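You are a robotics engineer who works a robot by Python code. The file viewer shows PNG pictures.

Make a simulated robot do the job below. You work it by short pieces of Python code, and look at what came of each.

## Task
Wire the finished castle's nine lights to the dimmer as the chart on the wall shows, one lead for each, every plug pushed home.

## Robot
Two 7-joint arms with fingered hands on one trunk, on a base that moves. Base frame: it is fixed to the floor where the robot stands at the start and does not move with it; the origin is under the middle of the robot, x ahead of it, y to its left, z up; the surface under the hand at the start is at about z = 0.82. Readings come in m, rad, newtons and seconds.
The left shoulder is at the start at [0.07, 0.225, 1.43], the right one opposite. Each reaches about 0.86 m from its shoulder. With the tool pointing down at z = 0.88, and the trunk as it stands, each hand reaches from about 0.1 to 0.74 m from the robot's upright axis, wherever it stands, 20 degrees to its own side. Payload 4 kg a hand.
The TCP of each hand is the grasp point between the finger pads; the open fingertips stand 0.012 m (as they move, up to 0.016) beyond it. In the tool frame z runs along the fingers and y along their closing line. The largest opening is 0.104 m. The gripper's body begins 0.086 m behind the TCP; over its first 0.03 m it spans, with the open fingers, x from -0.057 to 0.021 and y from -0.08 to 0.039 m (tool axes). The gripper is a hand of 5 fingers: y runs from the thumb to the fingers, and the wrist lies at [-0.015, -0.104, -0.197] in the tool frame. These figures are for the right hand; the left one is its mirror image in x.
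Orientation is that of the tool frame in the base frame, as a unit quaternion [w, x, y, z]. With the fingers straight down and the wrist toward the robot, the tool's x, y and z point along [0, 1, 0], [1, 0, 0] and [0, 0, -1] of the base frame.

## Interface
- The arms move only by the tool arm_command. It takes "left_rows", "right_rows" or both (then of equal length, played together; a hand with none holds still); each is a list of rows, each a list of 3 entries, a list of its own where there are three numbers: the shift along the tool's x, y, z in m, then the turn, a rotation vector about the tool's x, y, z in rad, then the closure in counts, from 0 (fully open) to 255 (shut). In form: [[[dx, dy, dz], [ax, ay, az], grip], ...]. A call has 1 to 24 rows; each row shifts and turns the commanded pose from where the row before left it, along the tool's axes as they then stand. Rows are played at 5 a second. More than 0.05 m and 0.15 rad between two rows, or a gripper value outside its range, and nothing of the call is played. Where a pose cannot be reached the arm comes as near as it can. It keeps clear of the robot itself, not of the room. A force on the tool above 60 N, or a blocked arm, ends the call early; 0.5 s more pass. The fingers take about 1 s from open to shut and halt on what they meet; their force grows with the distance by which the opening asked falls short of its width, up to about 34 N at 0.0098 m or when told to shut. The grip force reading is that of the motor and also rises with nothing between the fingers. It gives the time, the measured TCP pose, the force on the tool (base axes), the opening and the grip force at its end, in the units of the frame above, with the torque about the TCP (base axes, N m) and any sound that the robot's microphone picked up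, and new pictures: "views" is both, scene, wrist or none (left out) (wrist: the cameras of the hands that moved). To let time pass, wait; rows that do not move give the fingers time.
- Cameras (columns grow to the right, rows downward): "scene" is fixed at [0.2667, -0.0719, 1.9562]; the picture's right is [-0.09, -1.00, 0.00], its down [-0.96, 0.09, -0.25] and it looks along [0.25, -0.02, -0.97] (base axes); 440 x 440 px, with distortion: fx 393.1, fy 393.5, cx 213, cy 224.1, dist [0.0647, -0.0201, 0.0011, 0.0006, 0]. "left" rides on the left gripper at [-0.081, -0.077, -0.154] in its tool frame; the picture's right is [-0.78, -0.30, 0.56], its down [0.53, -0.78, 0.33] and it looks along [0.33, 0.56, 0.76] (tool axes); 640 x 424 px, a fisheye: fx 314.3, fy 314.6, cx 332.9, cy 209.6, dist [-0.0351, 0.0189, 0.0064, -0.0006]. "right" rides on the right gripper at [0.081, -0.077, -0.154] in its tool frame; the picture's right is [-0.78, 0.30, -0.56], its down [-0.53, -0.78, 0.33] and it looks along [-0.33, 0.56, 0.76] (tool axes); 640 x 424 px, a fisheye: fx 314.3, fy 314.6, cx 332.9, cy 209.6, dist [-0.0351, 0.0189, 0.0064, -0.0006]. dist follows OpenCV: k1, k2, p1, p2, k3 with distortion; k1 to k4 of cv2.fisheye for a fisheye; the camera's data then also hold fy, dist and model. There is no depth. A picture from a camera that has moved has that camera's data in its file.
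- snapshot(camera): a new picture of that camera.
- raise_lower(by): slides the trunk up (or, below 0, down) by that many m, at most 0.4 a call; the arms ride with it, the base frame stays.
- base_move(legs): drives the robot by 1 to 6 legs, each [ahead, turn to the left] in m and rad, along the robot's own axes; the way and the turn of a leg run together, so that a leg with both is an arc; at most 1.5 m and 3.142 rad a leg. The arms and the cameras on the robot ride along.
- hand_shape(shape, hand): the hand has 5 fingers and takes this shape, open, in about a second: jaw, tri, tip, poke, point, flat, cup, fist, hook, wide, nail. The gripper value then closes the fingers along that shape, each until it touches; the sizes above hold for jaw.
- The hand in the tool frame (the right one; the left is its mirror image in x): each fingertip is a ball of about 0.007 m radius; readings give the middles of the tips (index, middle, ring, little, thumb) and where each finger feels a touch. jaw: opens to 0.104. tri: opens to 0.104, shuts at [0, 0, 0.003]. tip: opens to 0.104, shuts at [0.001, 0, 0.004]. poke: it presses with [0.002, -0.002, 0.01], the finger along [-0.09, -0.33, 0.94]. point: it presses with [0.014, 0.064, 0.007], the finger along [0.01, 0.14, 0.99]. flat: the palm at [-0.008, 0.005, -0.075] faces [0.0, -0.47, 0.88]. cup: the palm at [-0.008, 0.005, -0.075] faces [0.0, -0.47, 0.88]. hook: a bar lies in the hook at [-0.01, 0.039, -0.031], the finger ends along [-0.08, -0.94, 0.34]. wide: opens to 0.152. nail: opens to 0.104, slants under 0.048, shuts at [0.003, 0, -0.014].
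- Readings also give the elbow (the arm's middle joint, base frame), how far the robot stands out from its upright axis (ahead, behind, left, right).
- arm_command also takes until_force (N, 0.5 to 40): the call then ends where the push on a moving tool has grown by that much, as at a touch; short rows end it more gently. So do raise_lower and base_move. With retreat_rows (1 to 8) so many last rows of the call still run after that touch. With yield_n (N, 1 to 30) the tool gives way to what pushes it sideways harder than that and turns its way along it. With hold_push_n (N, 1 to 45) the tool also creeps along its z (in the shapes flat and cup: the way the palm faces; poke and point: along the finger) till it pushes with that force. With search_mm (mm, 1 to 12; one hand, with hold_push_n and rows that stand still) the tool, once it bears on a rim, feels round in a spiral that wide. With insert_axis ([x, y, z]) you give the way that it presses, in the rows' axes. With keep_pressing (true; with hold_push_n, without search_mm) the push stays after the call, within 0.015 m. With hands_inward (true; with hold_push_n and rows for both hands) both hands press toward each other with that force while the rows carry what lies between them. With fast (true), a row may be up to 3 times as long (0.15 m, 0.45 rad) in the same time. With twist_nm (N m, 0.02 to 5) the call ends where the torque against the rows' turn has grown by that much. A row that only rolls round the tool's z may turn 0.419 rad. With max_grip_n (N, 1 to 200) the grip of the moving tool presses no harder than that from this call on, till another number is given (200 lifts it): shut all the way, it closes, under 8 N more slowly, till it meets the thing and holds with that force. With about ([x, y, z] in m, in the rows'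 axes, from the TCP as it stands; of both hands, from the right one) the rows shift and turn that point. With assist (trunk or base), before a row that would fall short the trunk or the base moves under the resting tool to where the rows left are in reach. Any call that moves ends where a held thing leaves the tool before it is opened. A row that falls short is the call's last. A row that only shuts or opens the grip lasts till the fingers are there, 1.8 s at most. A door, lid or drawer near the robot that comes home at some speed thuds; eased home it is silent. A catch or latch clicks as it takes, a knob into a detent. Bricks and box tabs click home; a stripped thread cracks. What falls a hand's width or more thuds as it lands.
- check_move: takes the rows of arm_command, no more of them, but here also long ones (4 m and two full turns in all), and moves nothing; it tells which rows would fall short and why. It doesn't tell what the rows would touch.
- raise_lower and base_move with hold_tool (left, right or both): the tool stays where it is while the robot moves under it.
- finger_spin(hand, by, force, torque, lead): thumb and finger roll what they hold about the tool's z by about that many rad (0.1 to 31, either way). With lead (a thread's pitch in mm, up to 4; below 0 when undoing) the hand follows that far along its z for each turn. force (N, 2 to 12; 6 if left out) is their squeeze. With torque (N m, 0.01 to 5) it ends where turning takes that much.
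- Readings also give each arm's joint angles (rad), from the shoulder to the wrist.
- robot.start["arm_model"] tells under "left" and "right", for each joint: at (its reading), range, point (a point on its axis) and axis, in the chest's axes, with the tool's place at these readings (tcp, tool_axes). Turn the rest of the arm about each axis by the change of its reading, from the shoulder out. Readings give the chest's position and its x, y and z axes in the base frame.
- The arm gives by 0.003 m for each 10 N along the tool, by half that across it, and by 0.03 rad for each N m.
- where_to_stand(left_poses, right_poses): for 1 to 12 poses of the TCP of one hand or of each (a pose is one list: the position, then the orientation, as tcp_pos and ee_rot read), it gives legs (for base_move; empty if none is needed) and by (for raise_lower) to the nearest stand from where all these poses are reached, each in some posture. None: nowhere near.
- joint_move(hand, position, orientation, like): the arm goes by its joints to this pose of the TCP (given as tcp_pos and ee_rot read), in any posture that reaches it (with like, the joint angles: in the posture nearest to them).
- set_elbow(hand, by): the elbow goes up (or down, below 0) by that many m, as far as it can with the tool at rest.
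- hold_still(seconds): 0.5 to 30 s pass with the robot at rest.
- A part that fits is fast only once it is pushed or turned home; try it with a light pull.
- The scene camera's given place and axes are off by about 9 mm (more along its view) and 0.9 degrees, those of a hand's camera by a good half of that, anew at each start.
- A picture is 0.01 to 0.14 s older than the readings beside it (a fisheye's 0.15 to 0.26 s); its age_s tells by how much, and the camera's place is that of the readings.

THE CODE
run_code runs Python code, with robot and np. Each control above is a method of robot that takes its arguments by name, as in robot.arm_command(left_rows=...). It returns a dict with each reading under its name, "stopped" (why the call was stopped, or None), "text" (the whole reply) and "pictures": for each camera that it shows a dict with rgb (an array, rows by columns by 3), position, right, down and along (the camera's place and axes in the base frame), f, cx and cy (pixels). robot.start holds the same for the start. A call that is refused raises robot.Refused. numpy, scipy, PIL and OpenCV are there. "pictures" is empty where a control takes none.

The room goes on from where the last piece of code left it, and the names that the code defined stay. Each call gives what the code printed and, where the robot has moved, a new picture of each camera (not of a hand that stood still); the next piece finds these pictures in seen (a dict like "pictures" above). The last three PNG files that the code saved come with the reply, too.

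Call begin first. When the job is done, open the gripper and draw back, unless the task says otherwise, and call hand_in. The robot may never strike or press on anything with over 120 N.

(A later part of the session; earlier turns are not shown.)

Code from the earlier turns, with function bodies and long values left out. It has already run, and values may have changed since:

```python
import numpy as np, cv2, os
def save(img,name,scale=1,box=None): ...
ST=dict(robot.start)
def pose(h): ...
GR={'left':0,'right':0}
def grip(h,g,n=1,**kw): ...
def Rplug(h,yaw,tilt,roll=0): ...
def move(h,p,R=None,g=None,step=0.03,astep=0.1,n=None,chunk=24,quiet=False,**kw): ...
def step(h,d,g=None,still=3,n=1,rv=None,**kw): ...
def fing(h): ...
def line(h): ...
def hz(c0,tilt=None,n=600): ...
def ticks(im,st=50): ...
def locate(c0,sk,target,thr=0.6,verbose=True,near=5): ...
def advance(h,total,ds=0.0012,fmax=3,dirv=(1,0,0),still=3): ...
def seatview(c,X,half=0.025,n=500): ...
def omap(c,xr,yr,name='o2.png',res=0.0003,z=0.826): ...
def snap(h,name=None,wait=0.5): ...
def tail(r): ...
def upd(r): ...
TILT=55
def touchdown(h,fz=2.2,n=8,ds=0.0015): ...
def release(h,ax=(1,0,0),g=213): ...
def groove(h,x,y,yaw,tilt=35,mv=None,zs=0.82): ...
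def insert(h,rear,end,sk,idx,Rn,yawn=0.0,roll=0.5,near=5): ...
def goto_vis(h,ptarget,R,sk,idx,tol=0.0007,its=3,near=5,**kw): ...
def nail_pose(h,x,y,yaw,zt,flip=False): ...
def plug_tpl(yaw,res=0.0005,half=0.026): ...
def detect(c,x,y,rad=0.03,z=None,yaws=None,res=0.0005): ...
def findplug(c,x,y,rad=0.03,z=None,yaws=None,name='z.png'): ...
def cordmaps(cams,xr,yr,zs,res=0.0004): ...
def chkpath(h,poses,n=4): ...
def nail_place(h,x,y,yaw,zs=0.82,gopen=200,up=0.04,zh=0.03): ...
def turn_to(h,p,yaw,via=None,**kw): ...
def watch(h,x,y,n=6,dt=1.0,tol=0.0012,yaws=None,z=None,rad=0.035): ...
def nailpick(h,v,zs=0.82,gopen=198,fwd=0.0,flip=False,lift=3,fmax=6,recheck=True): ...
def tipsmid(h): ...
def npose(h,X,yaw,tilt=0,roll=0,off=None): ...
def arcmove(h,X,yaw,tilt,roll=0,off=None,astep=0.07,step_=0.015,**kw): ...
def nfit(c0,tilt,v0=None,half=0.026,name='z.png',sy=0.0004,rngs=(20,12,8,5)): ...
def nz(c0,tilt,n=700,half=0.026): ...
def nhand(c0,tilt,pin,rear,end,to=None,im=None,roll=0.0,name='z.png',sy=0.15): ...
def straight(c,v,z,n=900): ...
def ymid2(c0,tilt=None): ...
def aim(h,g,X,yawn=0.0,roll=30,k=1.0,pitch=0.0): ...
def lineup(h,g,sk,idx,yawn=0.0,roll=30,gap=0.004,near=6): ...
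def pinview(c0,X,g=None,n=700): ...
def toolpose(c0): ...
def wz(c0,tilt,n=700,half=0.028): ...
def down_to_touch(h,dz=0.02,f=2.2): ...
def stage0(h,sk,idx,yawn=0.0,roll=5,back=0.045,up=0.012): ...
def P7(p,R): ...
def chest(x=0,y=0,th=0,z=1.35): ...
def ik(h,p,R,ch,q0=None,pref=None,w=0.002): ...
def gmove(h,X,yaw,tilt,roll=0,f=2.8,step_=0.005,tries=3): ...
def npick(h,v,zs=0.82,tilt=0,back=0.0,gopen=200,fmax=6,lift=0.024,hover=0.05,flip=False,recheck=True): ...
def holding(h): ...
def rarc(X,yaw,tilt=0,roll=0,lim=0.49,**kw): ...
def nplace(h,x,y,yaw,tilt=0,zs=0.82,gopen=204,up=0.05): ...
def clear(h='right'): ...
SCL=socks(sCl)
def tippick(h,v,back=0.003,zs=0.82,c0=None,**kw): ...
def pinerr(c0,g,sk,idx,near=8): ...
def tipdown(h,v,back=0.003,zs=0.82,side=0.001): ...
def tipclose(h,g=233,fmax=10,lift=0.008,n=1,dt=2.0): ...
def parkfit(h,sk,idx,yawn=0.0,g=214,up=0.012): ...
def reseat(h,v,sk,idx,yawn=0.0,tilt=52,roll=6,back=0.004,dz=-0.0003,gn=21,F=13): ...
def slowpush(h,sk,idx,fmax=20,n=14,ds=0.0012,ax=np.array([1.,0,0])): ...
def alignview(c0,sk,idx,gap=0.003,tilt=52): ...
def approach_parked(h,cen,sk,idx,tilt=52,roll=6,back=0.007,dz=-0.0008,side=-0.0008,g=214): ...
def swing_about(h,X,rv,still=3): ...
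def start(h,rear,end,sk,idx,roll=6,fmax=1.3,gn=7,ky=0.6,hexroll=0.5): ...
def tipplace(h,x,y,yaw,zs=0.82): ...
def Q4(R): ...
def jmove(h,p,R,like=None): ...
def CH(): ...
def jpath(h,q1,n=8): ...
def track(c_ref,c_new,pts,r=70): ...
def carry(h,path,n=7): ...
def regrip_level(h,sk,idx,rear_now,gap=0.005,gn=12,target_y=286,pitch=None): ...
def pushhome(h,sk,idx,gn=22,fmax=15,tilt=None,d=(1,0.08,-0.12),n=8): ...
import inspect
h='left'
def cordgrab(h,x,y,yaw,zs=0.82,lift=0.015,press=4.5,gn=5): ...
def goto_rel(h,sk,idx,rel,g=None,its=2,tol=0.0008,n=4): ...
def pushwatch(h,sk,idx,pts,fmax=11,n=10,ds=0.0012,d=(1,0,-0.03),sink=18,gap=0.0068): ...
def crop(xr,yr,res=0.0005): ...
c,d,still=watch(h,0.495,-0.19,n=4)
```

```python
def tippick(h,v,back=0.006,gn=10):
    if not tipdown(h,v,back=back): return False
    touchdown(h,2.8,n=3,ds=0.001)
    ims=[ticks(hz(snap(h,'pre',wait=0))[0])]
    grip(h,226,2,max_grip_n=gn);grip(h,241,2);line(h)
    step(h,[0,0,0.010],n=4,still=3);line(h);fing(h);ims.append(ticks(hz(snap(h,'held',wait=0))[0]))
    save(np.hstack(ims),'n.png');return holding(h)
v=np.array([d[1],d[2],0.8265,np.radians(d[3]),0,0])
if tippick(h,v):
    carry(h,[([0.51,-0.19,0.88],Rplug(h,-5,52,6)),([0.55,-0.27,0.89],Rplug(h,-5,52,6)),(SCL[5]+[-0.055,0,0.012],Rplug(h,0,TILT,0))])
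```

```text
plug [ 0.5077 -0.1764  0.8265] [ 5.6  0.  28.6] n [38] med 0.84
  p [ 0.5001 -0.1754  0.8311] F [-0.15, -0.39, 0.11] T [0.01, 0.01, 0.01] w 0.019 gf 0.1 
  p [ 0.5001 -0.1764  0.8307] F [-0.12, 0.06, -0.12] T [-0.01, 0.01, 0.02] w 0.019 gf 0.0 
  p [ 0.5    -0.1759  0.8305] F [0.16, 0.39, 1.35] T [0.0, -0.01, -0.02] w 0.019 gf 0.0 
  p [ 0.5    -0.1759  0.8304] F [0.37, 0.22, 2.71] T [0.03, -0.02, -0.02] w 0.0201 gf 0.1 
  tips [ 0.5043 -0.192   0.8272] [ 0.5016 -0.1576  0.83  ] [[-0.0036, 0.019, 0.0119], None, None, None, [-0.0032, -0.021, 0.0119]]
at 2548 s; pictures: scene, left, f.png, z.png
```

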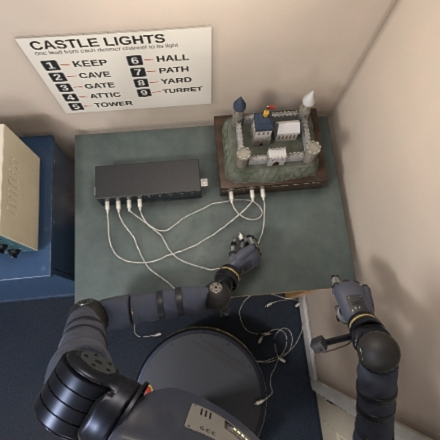

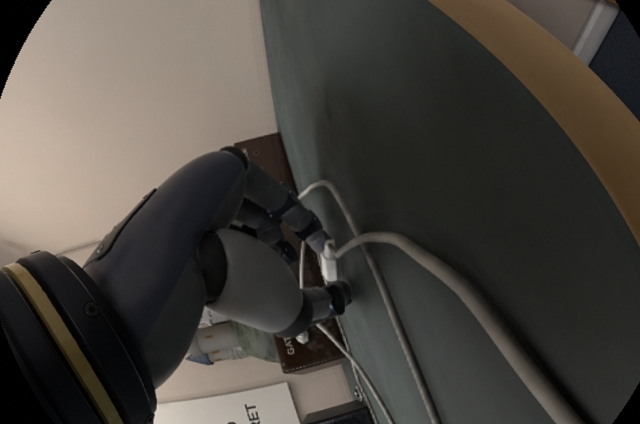

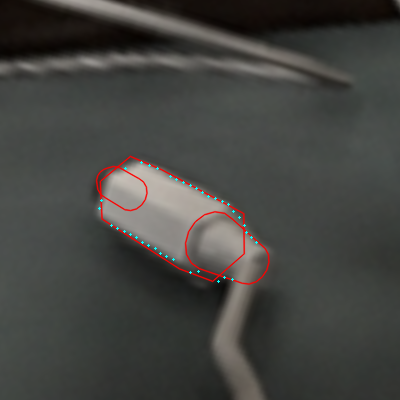

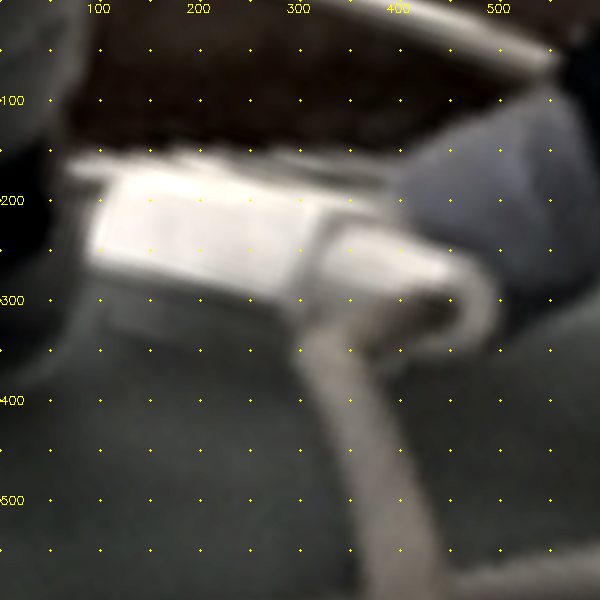

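```python
def tipfinish(h,gn=10):
    ims=[ticks(hz(snap(h,'pre',wait=0))[0])]
    grip(h,226,2,max_grip_n=gn);grip(h,241,2);line(h)
    step(h,[0,0,0.010],n=4,still=3);line(h);fing(h);ims.append(ticks(hz(snap(h,'held',wait=0))[0]))
    save(np.hstack(ims),'n.png');return holding(h)
def tippick(h,v,back=0.006,gn=10):
    tipdown.v=None
    ok=tipdown(h,v,back=back)
    if not ok and (pose(h)[0][2]>0.8325 or ST['short']): return False
    if np.linalg.norm(ST[h+'_mean force'])<2.6: touchdown(h,2.6,n=3,ds=0.001)
    return tipfinish(h,gn)
if tipfinish(h):
    carry(h,[([0.51,-0.19,0.88],Rplug(h,-5,52,6)),([0.55,-0.27,0.89],Rplug(h,-5,52,6)),(SCL[5]+[-0.055,0,0.012],Rplug(h,0,TILT,0))])
```

```text
p [ 0.4996 -0.1757  0.8289] F [-0.47, -0.54, 3.75] T [-0.03, -0.03, 0.02] w 0.0124 gf 10.1 
  p [ 0.4999 -0.1745  0.8383] F [-0.11, -0.02, -0.14] T [-0.02, 0.03, -0.06] w 0.0114 gf 4.5 
  w 0.0114 gf 4.5 idx [-0.001, 0.0115, 0.0041] th [0.0, -0.0122, 0.0017] touch [[-0.0002, 0.006, 0.0029], None, None, None, [0.0, -0.0057, 0.0026]] F [-0.11, -0.02, -0.14]
  w 0.0121 gf 4.5 idx [-0.0019, 0.0112, 0.0038] th [0.0004, -0.012, 0.0021] touch [[-0.0008, 0.0061, 0.0027], None, None, None, [0.0004, -0.0066, 0.0036]] F [0.04, 0.08, 0.02]
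[0.539, 0.25, -0.895, 1.405, -0.29, -0.799, -0.157]
at 2562 s; pictures: scene, left, n.png, z.png
```

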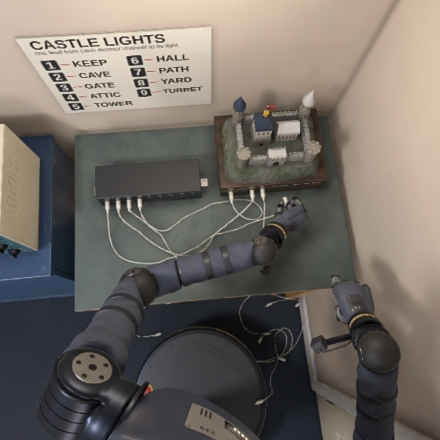

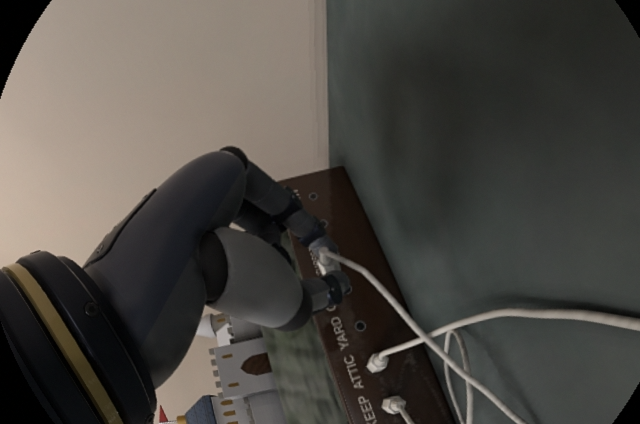

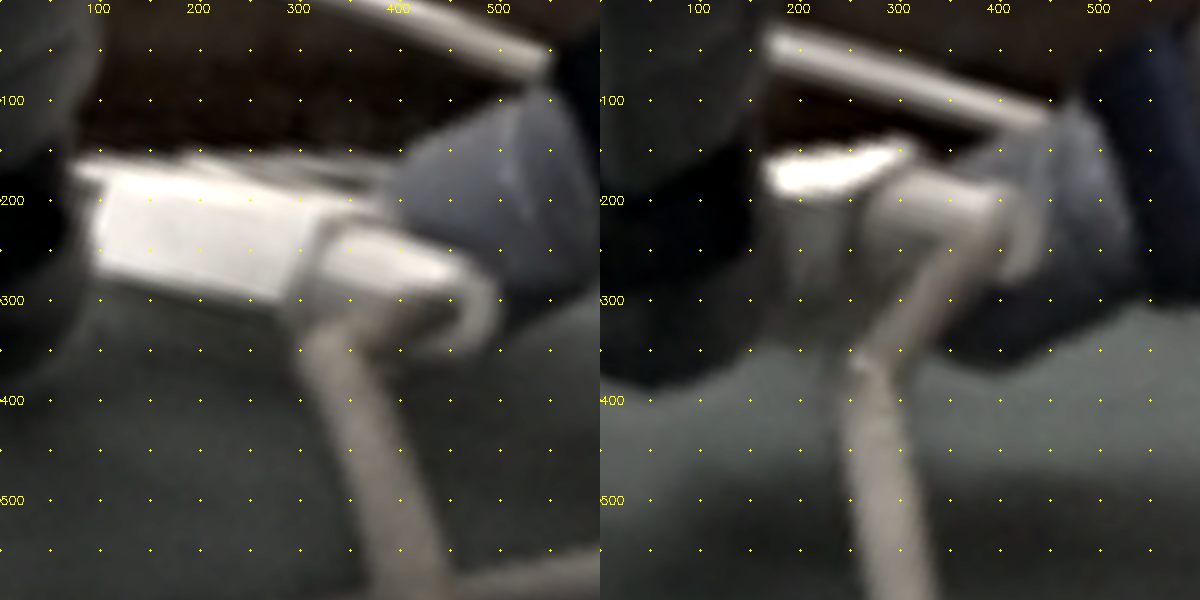

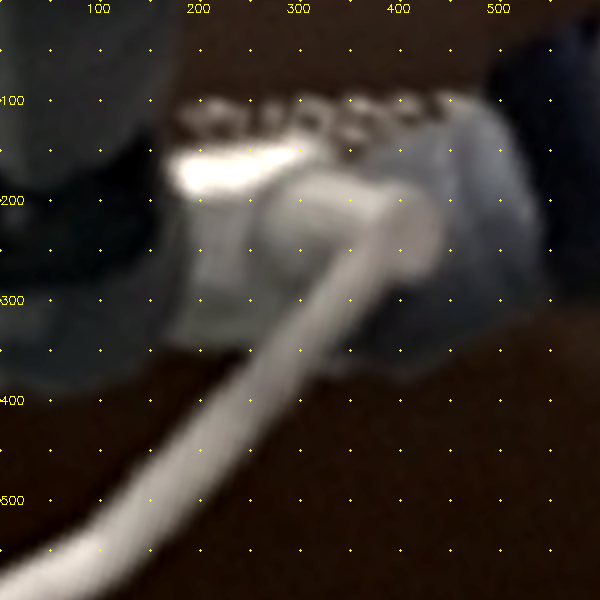

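```python
res=start(h,(320,240),(402,232),SCL,5,roll=0,gn=10);print(res)
```

```text
track [(1, 0, 1.0), (1, 0, 1.0)]
centre [ 4.6  0.4 -0.7] yaw,pitch [ 0.8 -7.9] pin [25.7  0.6 -3.6] axis above tips 2.0, centre ahead of tips 2.4
  track [(-1, 1, 0.97), (1, 0, 0.96)]
  err mm [ 2.8  0.2 -0.8]
  p [ 0.6138 -0.3136  0.8621] F [-0.69, 0.07, -0.17] T [-0.02, 0.01, 0.02] w 0.0098 gf 4.5 
  p [ 0.6145 -0.3139  0.8626] F [-1.39, 0.16, -0.13] T [-0.01, 0.02, -0.02] w 0.0098 gf 4.1 
force pin past first touch (mm) [ 0.8 -1.2  0.1]
  ideal rear,end [[245.0, 254.0], [320.0, 251.0]] TCP-socket [-25.2  -2.7   0.6]
force
at 2573 s; pictures: scene, left, f.png, z.png
```

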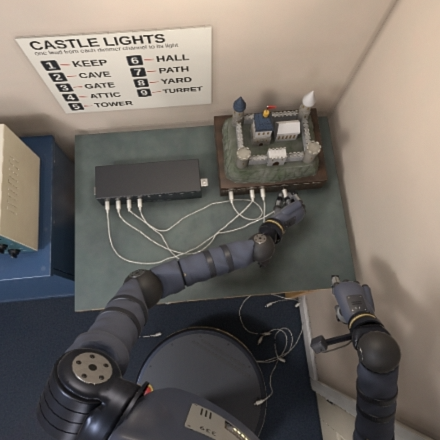

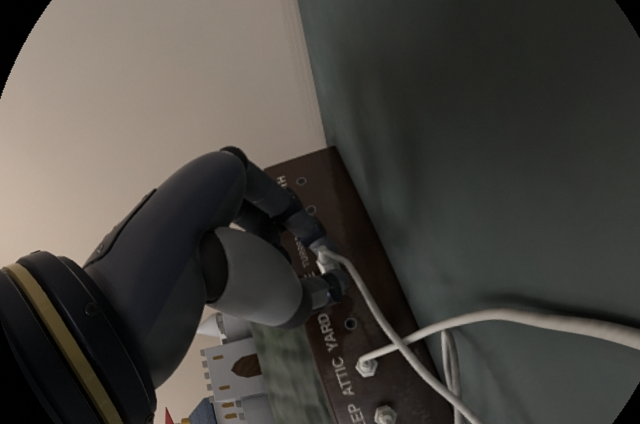

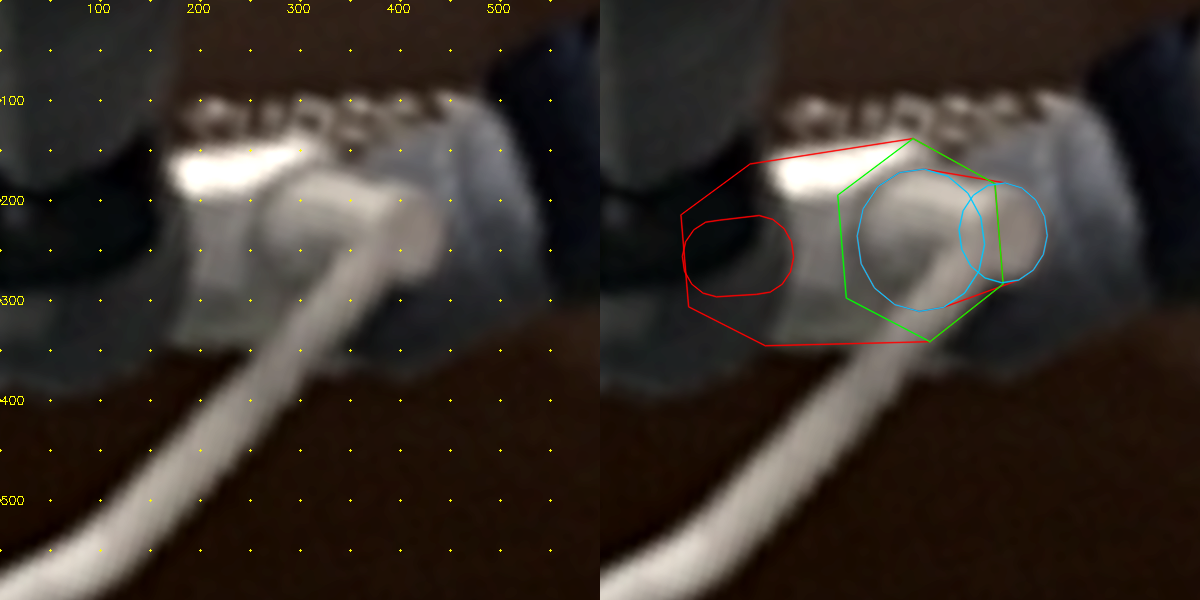

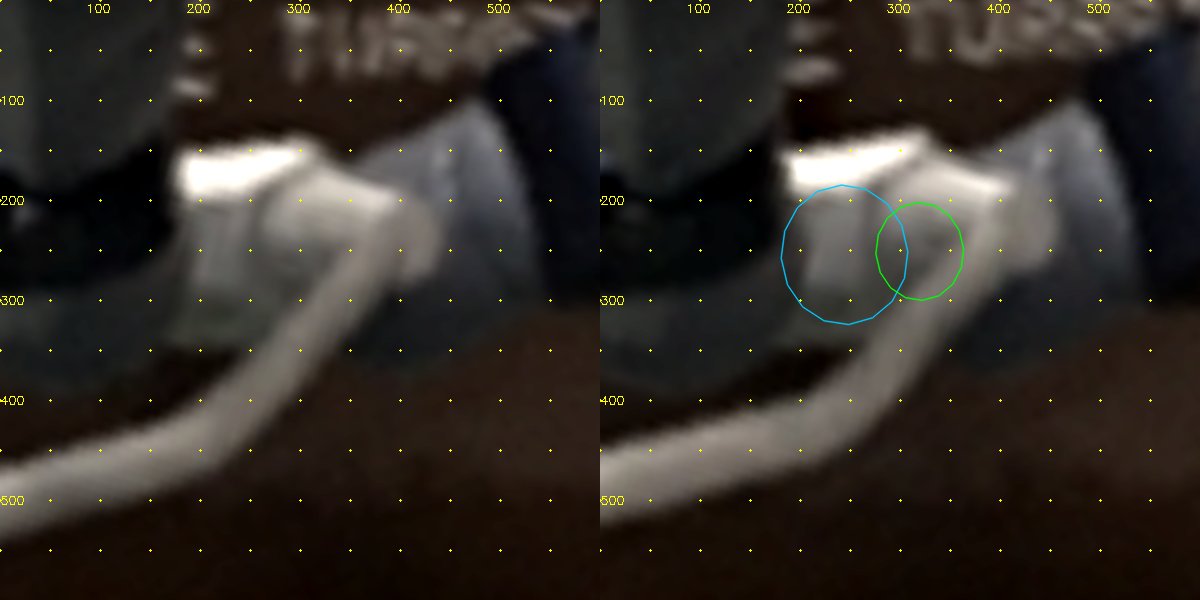

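```python
def pinpos(h,sk,idx,name='s2'):
    c=snap(h,name,wait=0);p,Rm=locate(c,sk,idx,near=8,verbose=False);g=start.g
    return p+Rm@g['G'].T@g['pin']-sk[idx],c
def retry(h,sk,idx,dy,dz,fmax=1.3,depth=0.009):
    step(h,[-0.003,0,0],still=2)
    for it in range(3):
        q,c=pinpos(h,sk,idx);e=np.array([-0.002,dy,dz])-q;print('  err',(e*1000).round(1))
        if np.abs(e[1:]).max()<0.0006: break
        step(h,e,still=2)
    res=advance(h,depth,ds=0.0015,fmax=fmax,dirv=(1,0,0))
    q,c=pinpos(h,sk,idx);print(res,'pin rel socket',(q*1000).round(1))
    save(alignview(c,sk,idx,0.0068,TILT),'z.png');return q
q=retry(h,SCL,5,0.0,-0.0003)
```

```text
err [-0.4  1.7 -0.4]
  err [-0.  -0.1  0. ]
  p [ 0.6127 -0.3119  0.8612] F [-0.01, -0.3, -0.33] T [-0.01, -0.02, 0.01] w 0.01 gf 4.5 
  p [ 0.6145 -0.3123  0.8606] F [-1.47, -0.76, 0.08] T [0.02, 0.06, -0.02] w 0.0101 gf 4.8 
force pin rel socket [ 0.3 -0.  -0.5]
  ideal rear,end [[300.0, 242.0], [379.0, 238.0]] TCP-socket [-25.7  -0.5  -0. ]
at 2581 s; pictures: scene, z.png
```

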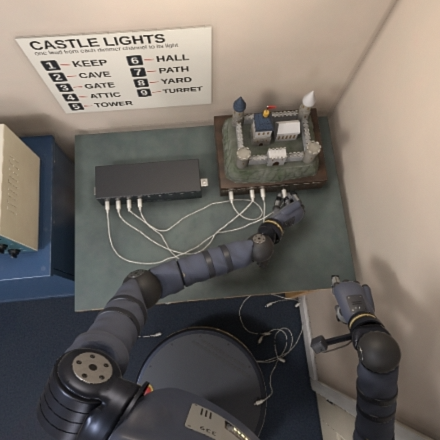

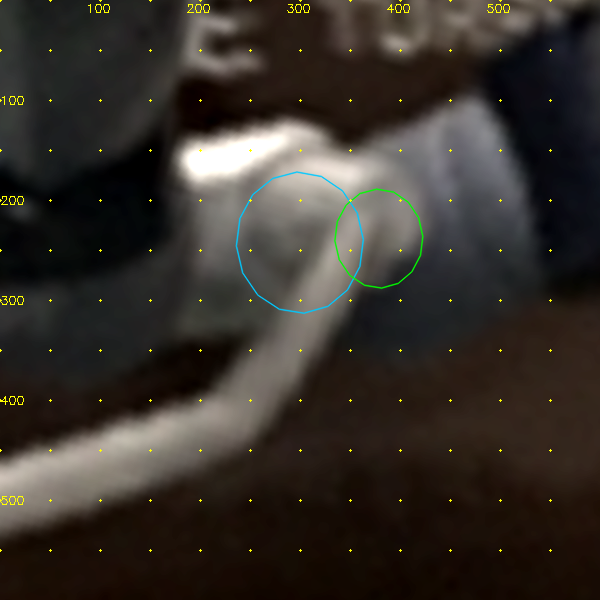

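```python
step(h,[-0.008,0,0],n=3,still=3)
c=snap(h,'held',wait=0.6);fing(h);save(ticks(hz(c)[0]),'z.png')
```

```text
w 0.0101 gf 4.1 idx [-0.0009, 0.0107, 0.004] th [-0.0004, -0.011, 0.0018] touch [[0.0002, 0.0065, 0.0031], None, None, None, [0.001, -0.0048, 0.0018]] F [-0.1, 0.16, 0.07]
at 2586 s; pictures: scene, left, z.png
```

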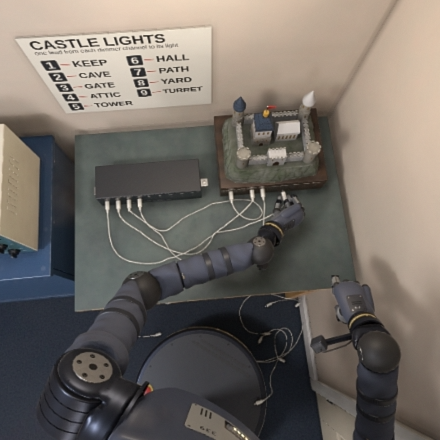

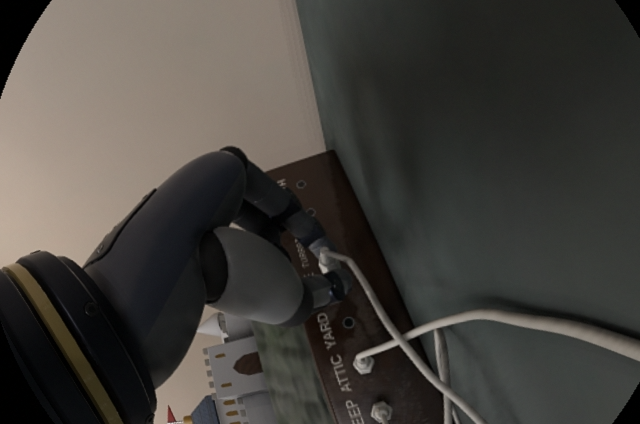

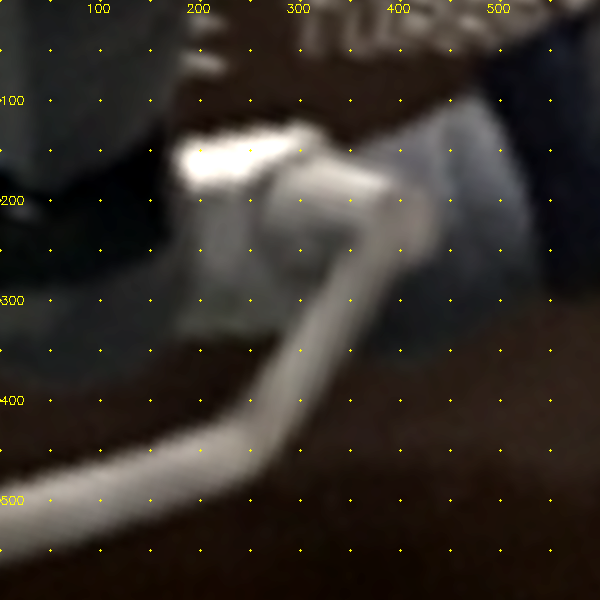

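```python
res=start(h,(321,224),(397,220),SCL,5,roll=0,gn=10);print(res)
```

```text
track [(-6, 8, 0.97), (-2, 6, 0.96)]
centre [ 7.2 -0.6 -0.4] yaw,pitch [ 0.4 -7.2] pin [28.4 -0.5 -3. ] axis above tips 3.4, centre ahead of tips 4.7
  track [(-9, -12, 0.96), (-9, -11, 0.95)]
centre [ 7.4 -0.1  0.5] yaw,pitch [ 0.5 -6.7] pin [28.6  0.1 -2. ] axis above tips 2.4, centre ahead of tips 4.5
  err mm [ 3.3  0.7 -1.5]
  err mm [ 0.1  0.  -0.4]
  p [ 0.611  -0.3118  0.8587] F [0.05, 0.24, -0.36] T [0.02, 0.01, 0.03] w 0.0105 gf 4.2 
  p [ 0.6135 -0.3117  0.8595] F [-0.09, -0.14, -0.1] T [-0.06, 0.01, 0.02] w 0.0105 gf 4.3 
  p [ 0.613  -0.3115  0.8589] F [-0.37, 0.46, 0.11] T [-0.01, 0.07, -0.04] w 0.0105 gf 5.0 
  p [ 0.6142 -0.3123  0.8592] F [-1.51, -0.8, 0.17] T [0.02, -0.04, -0.04] w 0.0105 gf 4.6 
force pin past first touch (mm) [ 3.3 -0.1 -0.4]
  ideal rear,end [[266.0, 218.0], [342.0, 214.0]] TCP-socket [-25.3  -1.1  -1.6]
force
at 2600 s; pictures: scene, left, f.png, z.png
```

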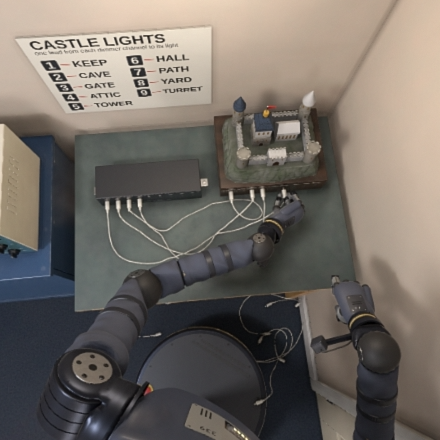

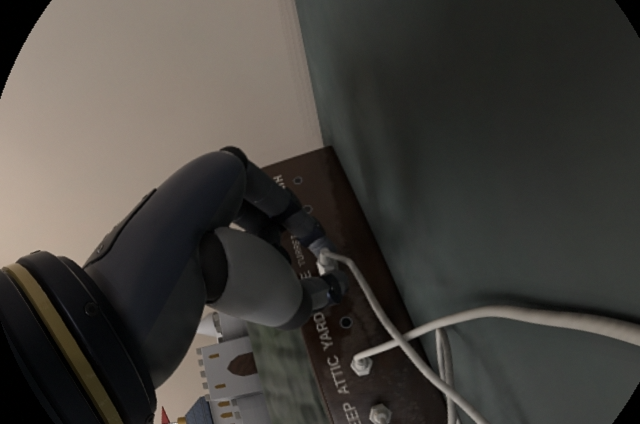

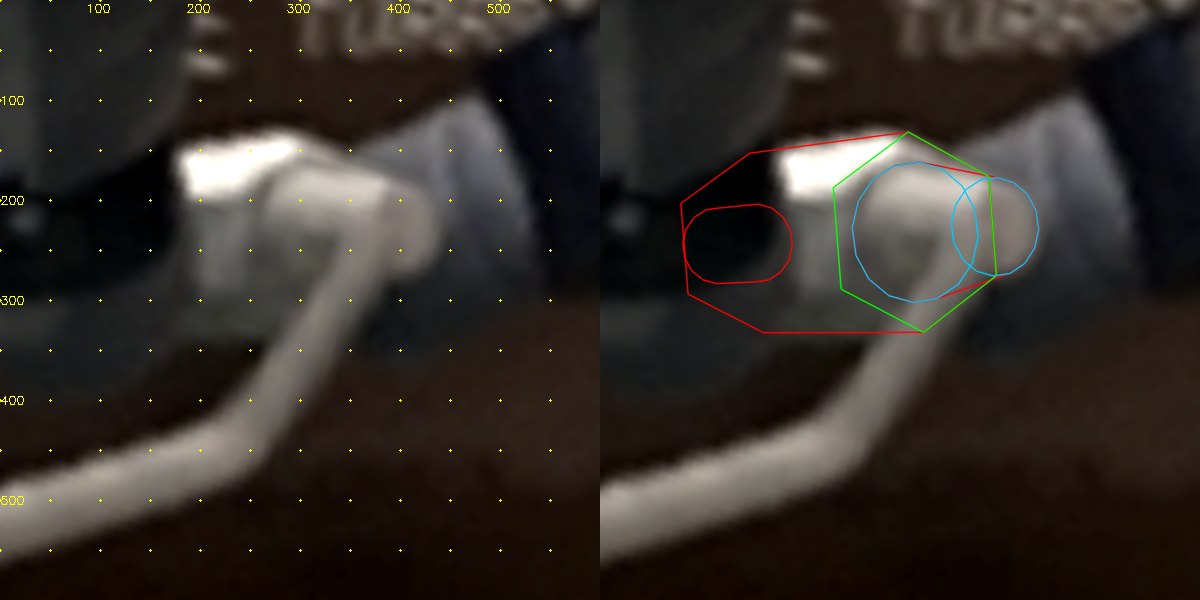

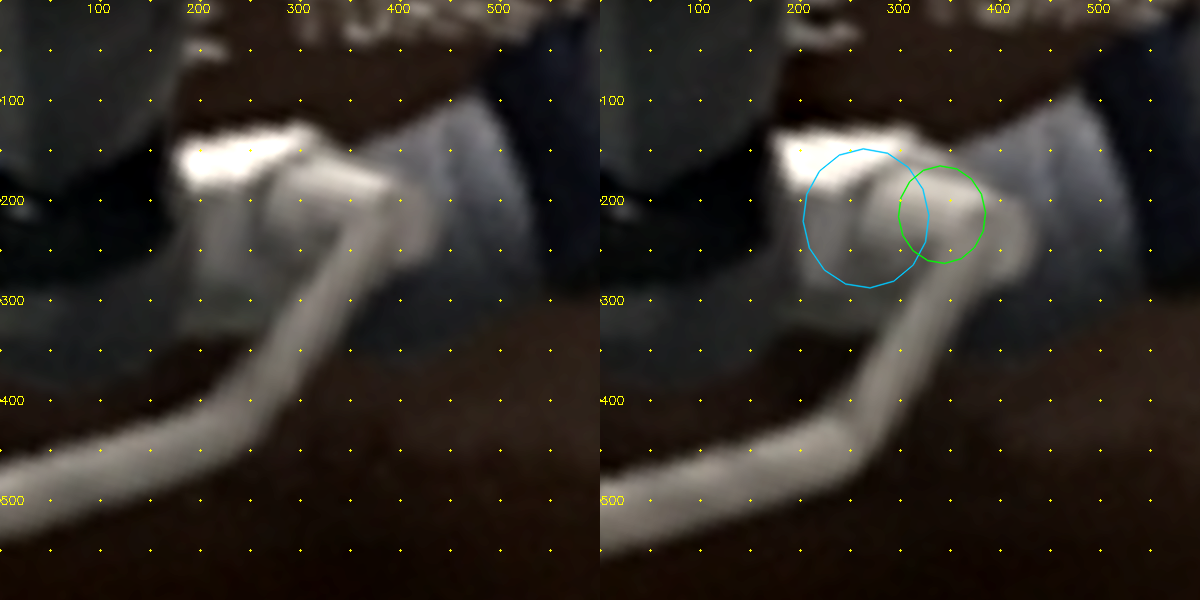

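```python
ok=pushwatch(h,SCL,5,[(316,228),(390,233)],fmax=10.5,n=14,d=(1,0.02,0.02),sink=18)
```

```text
ideal rear,end [[299.0, 215.0], [378.0, 211.0]] TCP-socket [-25.2  -0.7  -1.6]
  p [ 0.6161 -0.3134  0.8603] F [-2.54, -0.76, -0.17] T [0.0, 0.02, -0.01] w 0.0089 gf 9.6 
  track [(4, -1, 0.99), (7, -2, 0.97)]
  p [ 0.6166 -0.3133  0.8603] F [-3.48, -0.75, 0.05] T [-0.02, 0.04, -0.05] w 0.0087 gf 9.8 
  track [(3, 0, 0.99), (5, 0, 0.98)]
  p [ 0.6174 -0.3118  0.861 ] F [-3.56, -0.4, -0.3] T [-0.02, 0.0, -0.02] w 0.0087 gf 9.9 
  track [(2, 0, 0.98), (6, -1, 0.97)]
  p [ 0.6179 -0.3132  0.8607] F [-4.44, -0.17, -0.1] T [-0.02, 0.01, -0.02] w 0.0088 gf 9.8 
  track [(4, 0, 0.98), (9, -1, 0.96)]
  p [ 0.6186 -0.3127  0.8608] F [-5.99, -0.11, -0.54] T [-0.02, 0.02, -0.05] w 0.0088 gf 9.6 
  track [(9, 1, 0.98), (16, -3, 0.95)]
  p [ 0.619  -0.313   0.8611] F [-6.34, 0.0, -0.57] T [0.02, -0.01, -0.01] w 0.0088 gf 9.9 
  track [(11, 0, 0.97), (20, -4, 0.96)]
  p [ 0.6181 -0.3124  0.861 ] F [-7.49, -0.48, -0.09] T [-0.05, 0.02, 0.03] w 0.0087 gf 9.8 
  track [(12, -2, 0.98), (17, -7, 0.98)]
  p [ 0.6186 -0.3128  0.8607] F [-8.28, 0.14, -0.75] T [-0.03, 0.04, -0.01] w 0.0087 gf 9.9 
  track [(15, 4, 0.98), (21, 3, 0.97)]
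  p [ 0.619  -0.3148  0.8618] F [-8.88, -0.16, -0.65] T [-0.06, 0.03, -0.01] w 0.0088 gf 10.1 
  track [(17, 5, 0.97), (21, 5, 0.96)]
  p [ 0.6192 -0.3148  0.8619] F [-9.53, 0.27, 0.07] T [0.01, 0.01, 0.0] w 0.0088 gf 10.0 
  track [(17, 5, 0.97), (21, 4, 0.96)]
!! heard: snap
  p [ 0.623  -0.3127  0.861 ] F [-7.52, 0.61, -0.28] T [0.01, 0.02, -0.01] w 0.008 gf 10.3 
  ideal rear,end [[303.0, 234.0], [384.0, 232.0]] TCP-socket [-16.3  -1.6  -0.5]
snap True
at 2619 s; pictures: scene, left, z.png
```

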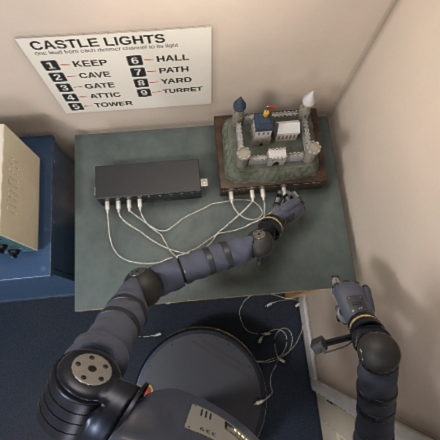

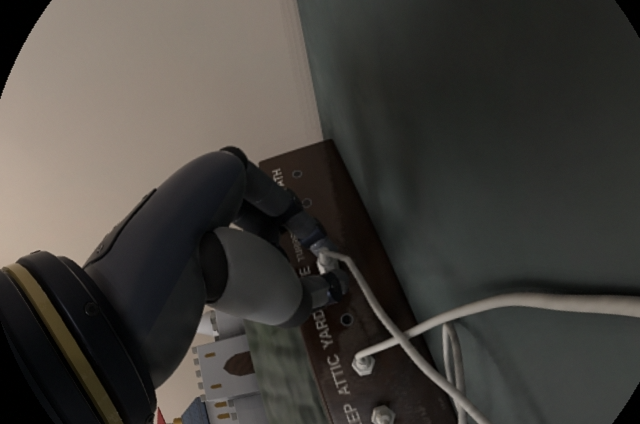

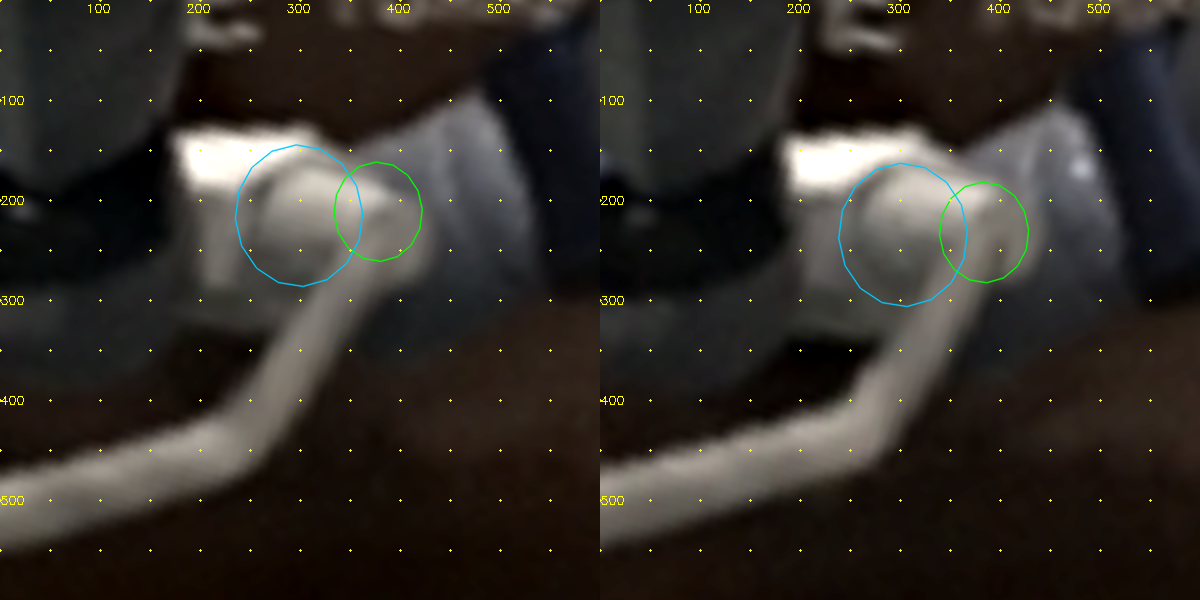

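```python
def finish(h,sk,idx,extra=True):
    if extra: step(h,[0.0015,0,0],still=2);line(h)
    f=-ST[h+'_mean force'][0]
    step(h,[-min(0.006,max(0,f-2)*0.0006),0,0],n=2,still=2)
    print('pull',release(h,g=212))
    move(h,pose(h)[0]+[-0.03,0,0.015],step=0.015,quiet=True)
    c=snap(h,'s9');save(seatview(c,sk[idx]),'z.png')
finish(h,SCL,5)
```

```text
p [ 0.6234 -0.3128  0.8609] F [-9.88, 1.52, -0.06] T [-0.02, -0.01, -0.03] w 0.0081 gf 10.5 
  p [ 0.6234 -0.3118  0.8603] F [0.16, -0.53, -0.43] T [0.0, -0.01, -0.02] w 0.0103 gf 4.1 
  p [ 0.6226 -0.3105  0.861 ] F [2.71, 0.21, -0.53] T [-0.02, -0.04, 0.01] w 0.0084 gf 10.3 
  p [ 0.6223 -0.3106  0.8614] F [0.81, -0.03, -0.21] T [0.03, 0.01, -0.02] w 0.0157 gf 0.1 
left t=2630.2 p [ 0.6186 -0.3117  0.8904] F [0.2 0.2 0.5] w 0.0157 gf 0.0 elb [0.3745 0.0962 1.0203] out [0.708, 0.27, 0.374, 0.411] stop None
pull 2.71
at 2633 s; pictures: scene, left, z.png
```

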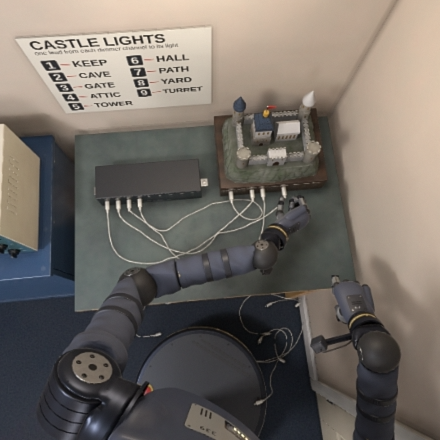

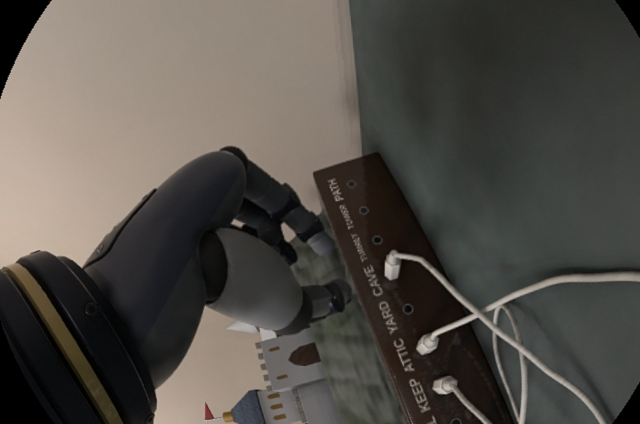

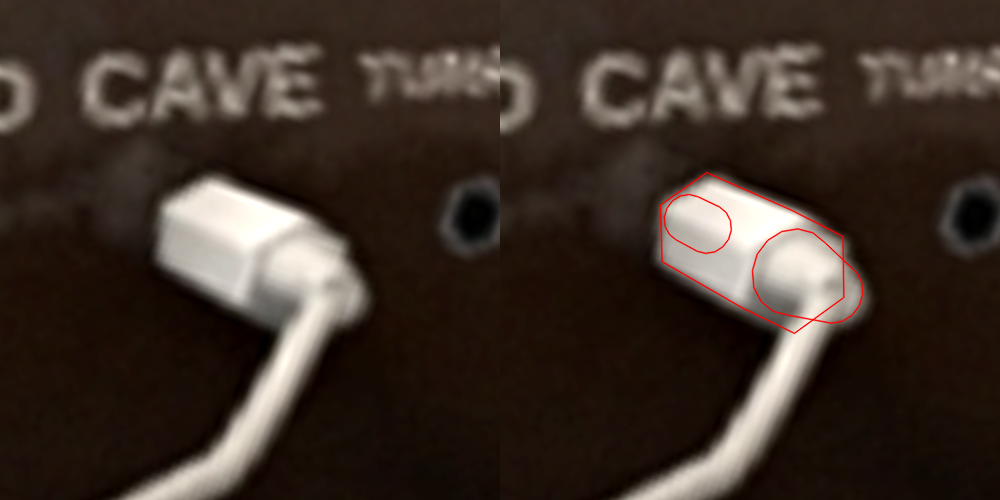

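```python
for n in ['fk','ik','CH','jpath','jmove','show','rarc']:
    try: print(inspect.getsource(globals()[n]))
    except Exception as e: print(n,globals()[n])
am=robot.start['arm_model']['left']
for j in am['joints'] if 'joints' in am else am: print(j)
print({k:v for k,v in ST.items() if k not in('text',)})
```

```text
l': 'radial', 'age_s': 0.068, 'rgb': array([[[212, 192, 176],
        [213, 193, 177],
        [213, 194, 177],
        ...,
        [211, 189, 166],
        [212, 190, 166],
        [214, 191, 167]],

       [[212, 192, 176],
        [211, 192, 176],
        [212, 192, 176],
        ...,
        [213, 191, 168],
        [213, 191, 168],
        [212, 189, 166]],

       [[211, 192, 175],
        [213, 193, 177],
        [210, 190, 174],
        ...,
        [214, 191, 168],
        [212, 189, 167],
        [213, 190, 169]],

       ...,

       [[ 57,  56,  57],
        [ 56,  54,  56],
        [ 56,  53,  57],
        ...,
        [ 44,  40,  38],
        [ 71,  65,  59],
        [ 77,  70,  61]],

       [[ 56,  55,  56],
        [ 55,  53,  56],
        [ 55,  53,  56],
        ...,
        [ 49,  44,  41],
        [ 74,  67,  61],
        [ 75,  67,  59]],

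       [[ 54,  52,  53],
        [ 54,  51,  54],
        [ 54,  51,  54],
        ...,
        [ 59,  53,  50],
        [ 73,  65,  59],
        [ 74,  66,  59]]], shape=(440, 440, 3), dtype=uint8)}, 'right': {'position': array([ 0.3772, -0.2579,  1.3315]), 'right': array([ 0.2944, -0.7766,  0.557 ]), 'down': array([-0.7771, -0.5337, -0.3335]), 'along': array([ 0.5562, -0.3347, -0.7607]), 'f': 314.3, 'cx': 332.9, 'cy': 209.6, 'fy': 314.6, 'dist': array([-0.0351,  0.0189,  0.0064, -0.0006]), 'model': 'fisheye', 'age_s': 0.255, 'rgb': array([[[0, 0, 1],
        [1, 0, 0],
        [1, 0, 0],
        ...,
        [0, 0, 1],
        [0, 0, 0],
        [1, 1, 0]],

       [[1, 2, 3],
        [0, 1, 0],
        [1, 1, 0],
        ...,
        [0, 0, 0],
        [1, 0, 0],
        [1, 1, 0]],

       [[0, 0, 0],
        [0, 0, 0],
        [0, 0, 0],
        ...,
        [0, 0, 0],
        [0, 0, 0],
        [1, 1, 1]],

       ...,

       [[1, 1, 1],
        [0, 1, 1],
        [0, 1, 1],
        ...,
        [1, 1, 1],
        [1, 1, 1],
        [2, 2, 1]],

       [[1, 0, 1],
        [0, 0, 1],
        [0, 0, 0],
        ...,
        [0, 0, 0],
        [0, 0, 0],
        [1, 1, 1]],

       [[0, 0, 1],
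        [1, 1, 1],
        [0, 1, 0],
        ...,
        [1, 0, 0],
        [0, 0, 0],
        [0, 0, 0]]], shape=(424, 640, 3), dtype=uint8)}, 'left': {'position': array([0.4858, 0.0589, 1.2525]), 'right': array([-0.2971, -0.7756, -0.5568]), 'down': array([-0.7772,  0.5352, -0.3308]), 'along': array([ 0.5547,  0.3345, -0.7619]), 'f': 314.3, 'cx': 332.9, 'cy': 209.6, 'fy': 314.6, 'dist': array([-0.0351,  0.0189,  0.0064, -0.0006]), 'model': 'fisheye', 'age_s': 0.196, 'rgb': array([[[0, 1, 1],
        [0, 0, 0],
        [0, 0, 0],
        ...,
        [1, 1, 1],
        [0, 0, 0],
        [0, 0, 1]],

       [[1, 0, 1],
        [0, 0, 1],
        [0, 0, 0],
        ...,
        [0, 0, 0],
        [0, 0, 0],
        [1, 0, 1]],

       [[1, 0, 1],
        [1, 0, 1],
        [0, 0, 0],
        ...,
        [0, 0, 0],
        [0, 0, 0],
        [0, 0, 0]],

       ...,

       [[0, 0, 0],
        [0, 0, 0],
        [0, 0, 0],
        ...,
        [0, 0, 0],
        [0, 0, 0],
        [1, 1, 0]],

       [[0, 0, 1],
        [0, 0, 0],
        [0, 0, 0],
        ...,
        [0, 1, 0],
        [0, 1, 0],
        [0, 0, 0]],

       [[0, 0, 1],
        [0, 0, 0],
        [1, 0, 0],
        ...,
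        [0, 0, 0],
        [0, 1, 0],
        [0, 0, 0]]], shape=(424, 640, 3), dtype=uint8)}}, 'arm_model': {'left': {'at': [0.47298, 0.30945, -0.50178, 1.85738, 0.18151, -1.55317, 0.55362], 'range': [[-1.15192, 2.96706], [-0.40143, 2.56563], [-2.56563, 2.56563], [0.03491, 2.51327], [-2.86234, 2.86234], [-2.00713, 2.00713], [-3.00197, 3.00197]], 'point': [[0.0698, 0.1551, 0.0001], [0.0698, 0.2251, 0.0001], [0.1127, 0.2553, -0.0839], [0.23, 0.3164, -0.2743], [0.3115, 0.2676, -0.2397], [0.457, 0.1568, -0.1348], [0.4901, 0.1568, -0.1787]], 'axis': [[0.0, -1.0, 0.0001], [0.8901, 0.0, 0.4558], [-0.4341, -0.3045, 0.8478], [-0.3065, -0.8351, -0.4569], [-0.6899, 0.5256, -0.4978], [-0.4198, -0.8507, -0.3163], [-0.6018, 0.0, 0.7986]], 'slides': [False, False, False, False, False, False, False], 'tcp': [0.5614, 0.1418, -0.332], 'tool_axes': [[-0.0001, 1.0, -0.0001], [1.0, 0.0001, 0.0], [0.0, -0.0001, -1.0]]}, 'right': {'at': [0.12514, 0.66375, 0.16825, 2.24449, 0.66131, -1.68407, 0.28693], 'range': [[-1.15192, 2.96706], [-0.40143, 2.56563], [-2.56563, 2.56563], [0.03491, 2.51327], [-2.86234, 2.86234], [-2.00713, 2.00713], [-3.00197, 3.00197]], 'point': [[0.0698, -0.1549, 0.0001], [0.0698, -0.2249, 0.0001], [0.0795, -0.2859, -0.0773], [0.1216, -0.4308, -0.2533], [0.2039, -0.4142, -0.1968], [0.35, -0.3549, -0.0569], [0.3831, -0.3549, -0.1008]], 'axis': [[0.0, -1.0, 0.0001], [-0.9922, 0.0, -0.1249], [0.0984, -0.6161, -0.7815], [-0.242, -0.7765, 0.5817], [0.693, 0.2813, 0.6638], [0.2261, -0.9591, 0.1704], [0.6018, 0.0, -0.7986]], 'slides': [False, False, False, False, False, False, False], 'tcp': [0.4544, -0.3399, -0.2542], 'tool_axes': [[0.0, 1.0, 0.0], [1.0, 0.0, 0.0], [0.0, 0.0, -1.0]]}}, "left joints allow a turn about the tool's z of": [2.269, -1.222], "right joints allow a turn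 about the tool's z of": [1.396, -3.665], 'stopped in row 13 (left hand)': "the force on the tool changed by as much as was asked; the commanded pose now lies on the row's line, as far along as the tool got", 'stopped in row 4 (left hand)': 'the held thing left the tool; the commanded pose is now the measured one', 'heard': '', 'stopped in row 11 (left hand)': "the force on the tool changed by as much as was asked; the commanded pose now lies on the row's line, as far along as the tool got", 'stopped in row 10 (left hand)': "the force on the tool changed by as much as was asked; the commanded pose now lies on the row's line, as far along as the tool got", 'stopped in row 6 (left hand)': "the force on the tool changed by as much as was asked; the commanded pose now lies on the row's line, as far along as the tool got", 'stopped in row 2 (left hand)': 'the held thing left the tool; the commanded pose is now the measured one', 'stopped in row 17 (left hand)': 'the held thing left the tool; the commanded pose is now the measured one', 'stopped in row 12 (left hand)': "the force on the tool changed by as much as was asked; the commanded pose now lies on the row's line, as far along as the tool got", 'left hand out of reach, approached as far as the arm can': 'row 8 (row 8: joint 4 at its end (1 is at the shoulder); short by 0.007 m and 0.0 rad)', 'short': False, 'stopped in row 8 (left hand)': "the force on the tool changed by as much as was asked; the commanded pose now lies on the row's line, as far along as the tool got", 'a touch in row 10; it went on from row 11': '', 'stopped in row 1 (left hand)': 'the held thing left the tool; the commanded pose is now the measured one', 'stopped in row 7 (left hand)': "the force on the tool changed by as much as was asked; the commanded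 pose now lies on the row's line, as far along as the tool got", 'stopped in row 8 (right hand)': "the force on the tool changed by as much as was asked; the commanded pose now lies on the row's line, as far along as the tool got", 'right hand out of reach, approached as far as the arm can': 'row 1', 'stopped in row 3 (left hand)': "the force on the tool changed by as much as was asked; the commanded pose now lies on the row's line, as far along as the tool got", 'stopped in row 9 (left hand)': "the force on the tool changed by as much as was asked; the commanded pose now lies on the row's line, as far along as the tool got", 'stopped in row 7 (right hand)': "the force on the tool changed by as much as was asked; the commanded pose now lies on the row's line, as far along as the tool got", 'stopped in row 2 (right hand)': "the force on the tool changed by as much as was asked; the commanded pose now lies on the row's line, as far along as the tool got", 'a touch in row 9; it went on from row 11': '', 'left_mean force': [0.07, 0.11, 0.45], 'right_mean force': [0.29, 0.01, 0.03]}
at 2633 s; pictures: none, as the robot has not moved
```

```python
move(h,[0.53,-0.22,0.95],Rplug(h,0,35,0),step=0.035,astep=0.13,quiet=True)
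upd(robot.raise_lower(by=0.15));clear('left');clear('right')
upd(robot.hand_shape(shape='nail',hand=h));GR[h]=200
path=[([0.42,-0.05,0.98],Rplug(h,45,5,0)),([0.33,0.15,0.92],Rplug(h,80,0,0)),([0.22,0.31,0.90],Rplug(h,110,0,0))]
t=chkpath(h,path,n=6);print(t[:300])
if t.startswith('every'):
    for p,R in path: move(h,p,R,step=0.04,astep=0.14,quiet=True);clear(h)
t=chkpath('right',[([0.17,-0.33,0.95],Rplug('right',-100,0,0))],n=6);print(t[:300])
```

```text
left elbow [0.4008, 0.1816, 1.1799] wrist [ 0.427 -0.116  1.267] cam [ 0.373 -0.143  1.176] tcp [ 0.528 -0.221  1.098]
   right elbow [-0.0475, -0.3859, 1.1461] wrist [ 0.198 -0.369  1.333] cam [ 0.224 -0.277  1.282] tcp [ 0.302 -0.371  1.135]
every row is in reach
left fingertips at the last pose, as now bent (base frame): [[0.275, 0.329, 0.899], [0.212, 0.316, 0.948], [0.204, 0.33, 0.957], [0.198, 0.34, 0.963], [0.164, 0.289, 0.9]]
   left elbow [0.2433, 0.3148, 1.1565] wrist [0.344 0.023 1.179] cam [ 0.298 -0.062  1.128] tcp [ 0.419 -0.049  0.982]
   left elbow [0.0484, 0.3907, 1.2617] wrist [0.233 0.182 1.116] cam [0.243 0.083 1.073] tcp [0.333 0.149 0.919]
   left elbow [0.2594, 0.4484, 1.3219] wrist [0.116 0.289 1.098] cam [0.175 0.208 1.055] tcp [0.22  0.31  0.901]
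every row is in reach
right fingertips at the last pose, as now bent (base frame): [[0.187, -0.33, 0.964], [0.164, -0.337, 0.997], [0.158, -0.352, 1.005], [0.155, -0.364, 1.012], [0.151, -0.323, 0.965]]
at 2649 s; pictures: scene, right, left
```

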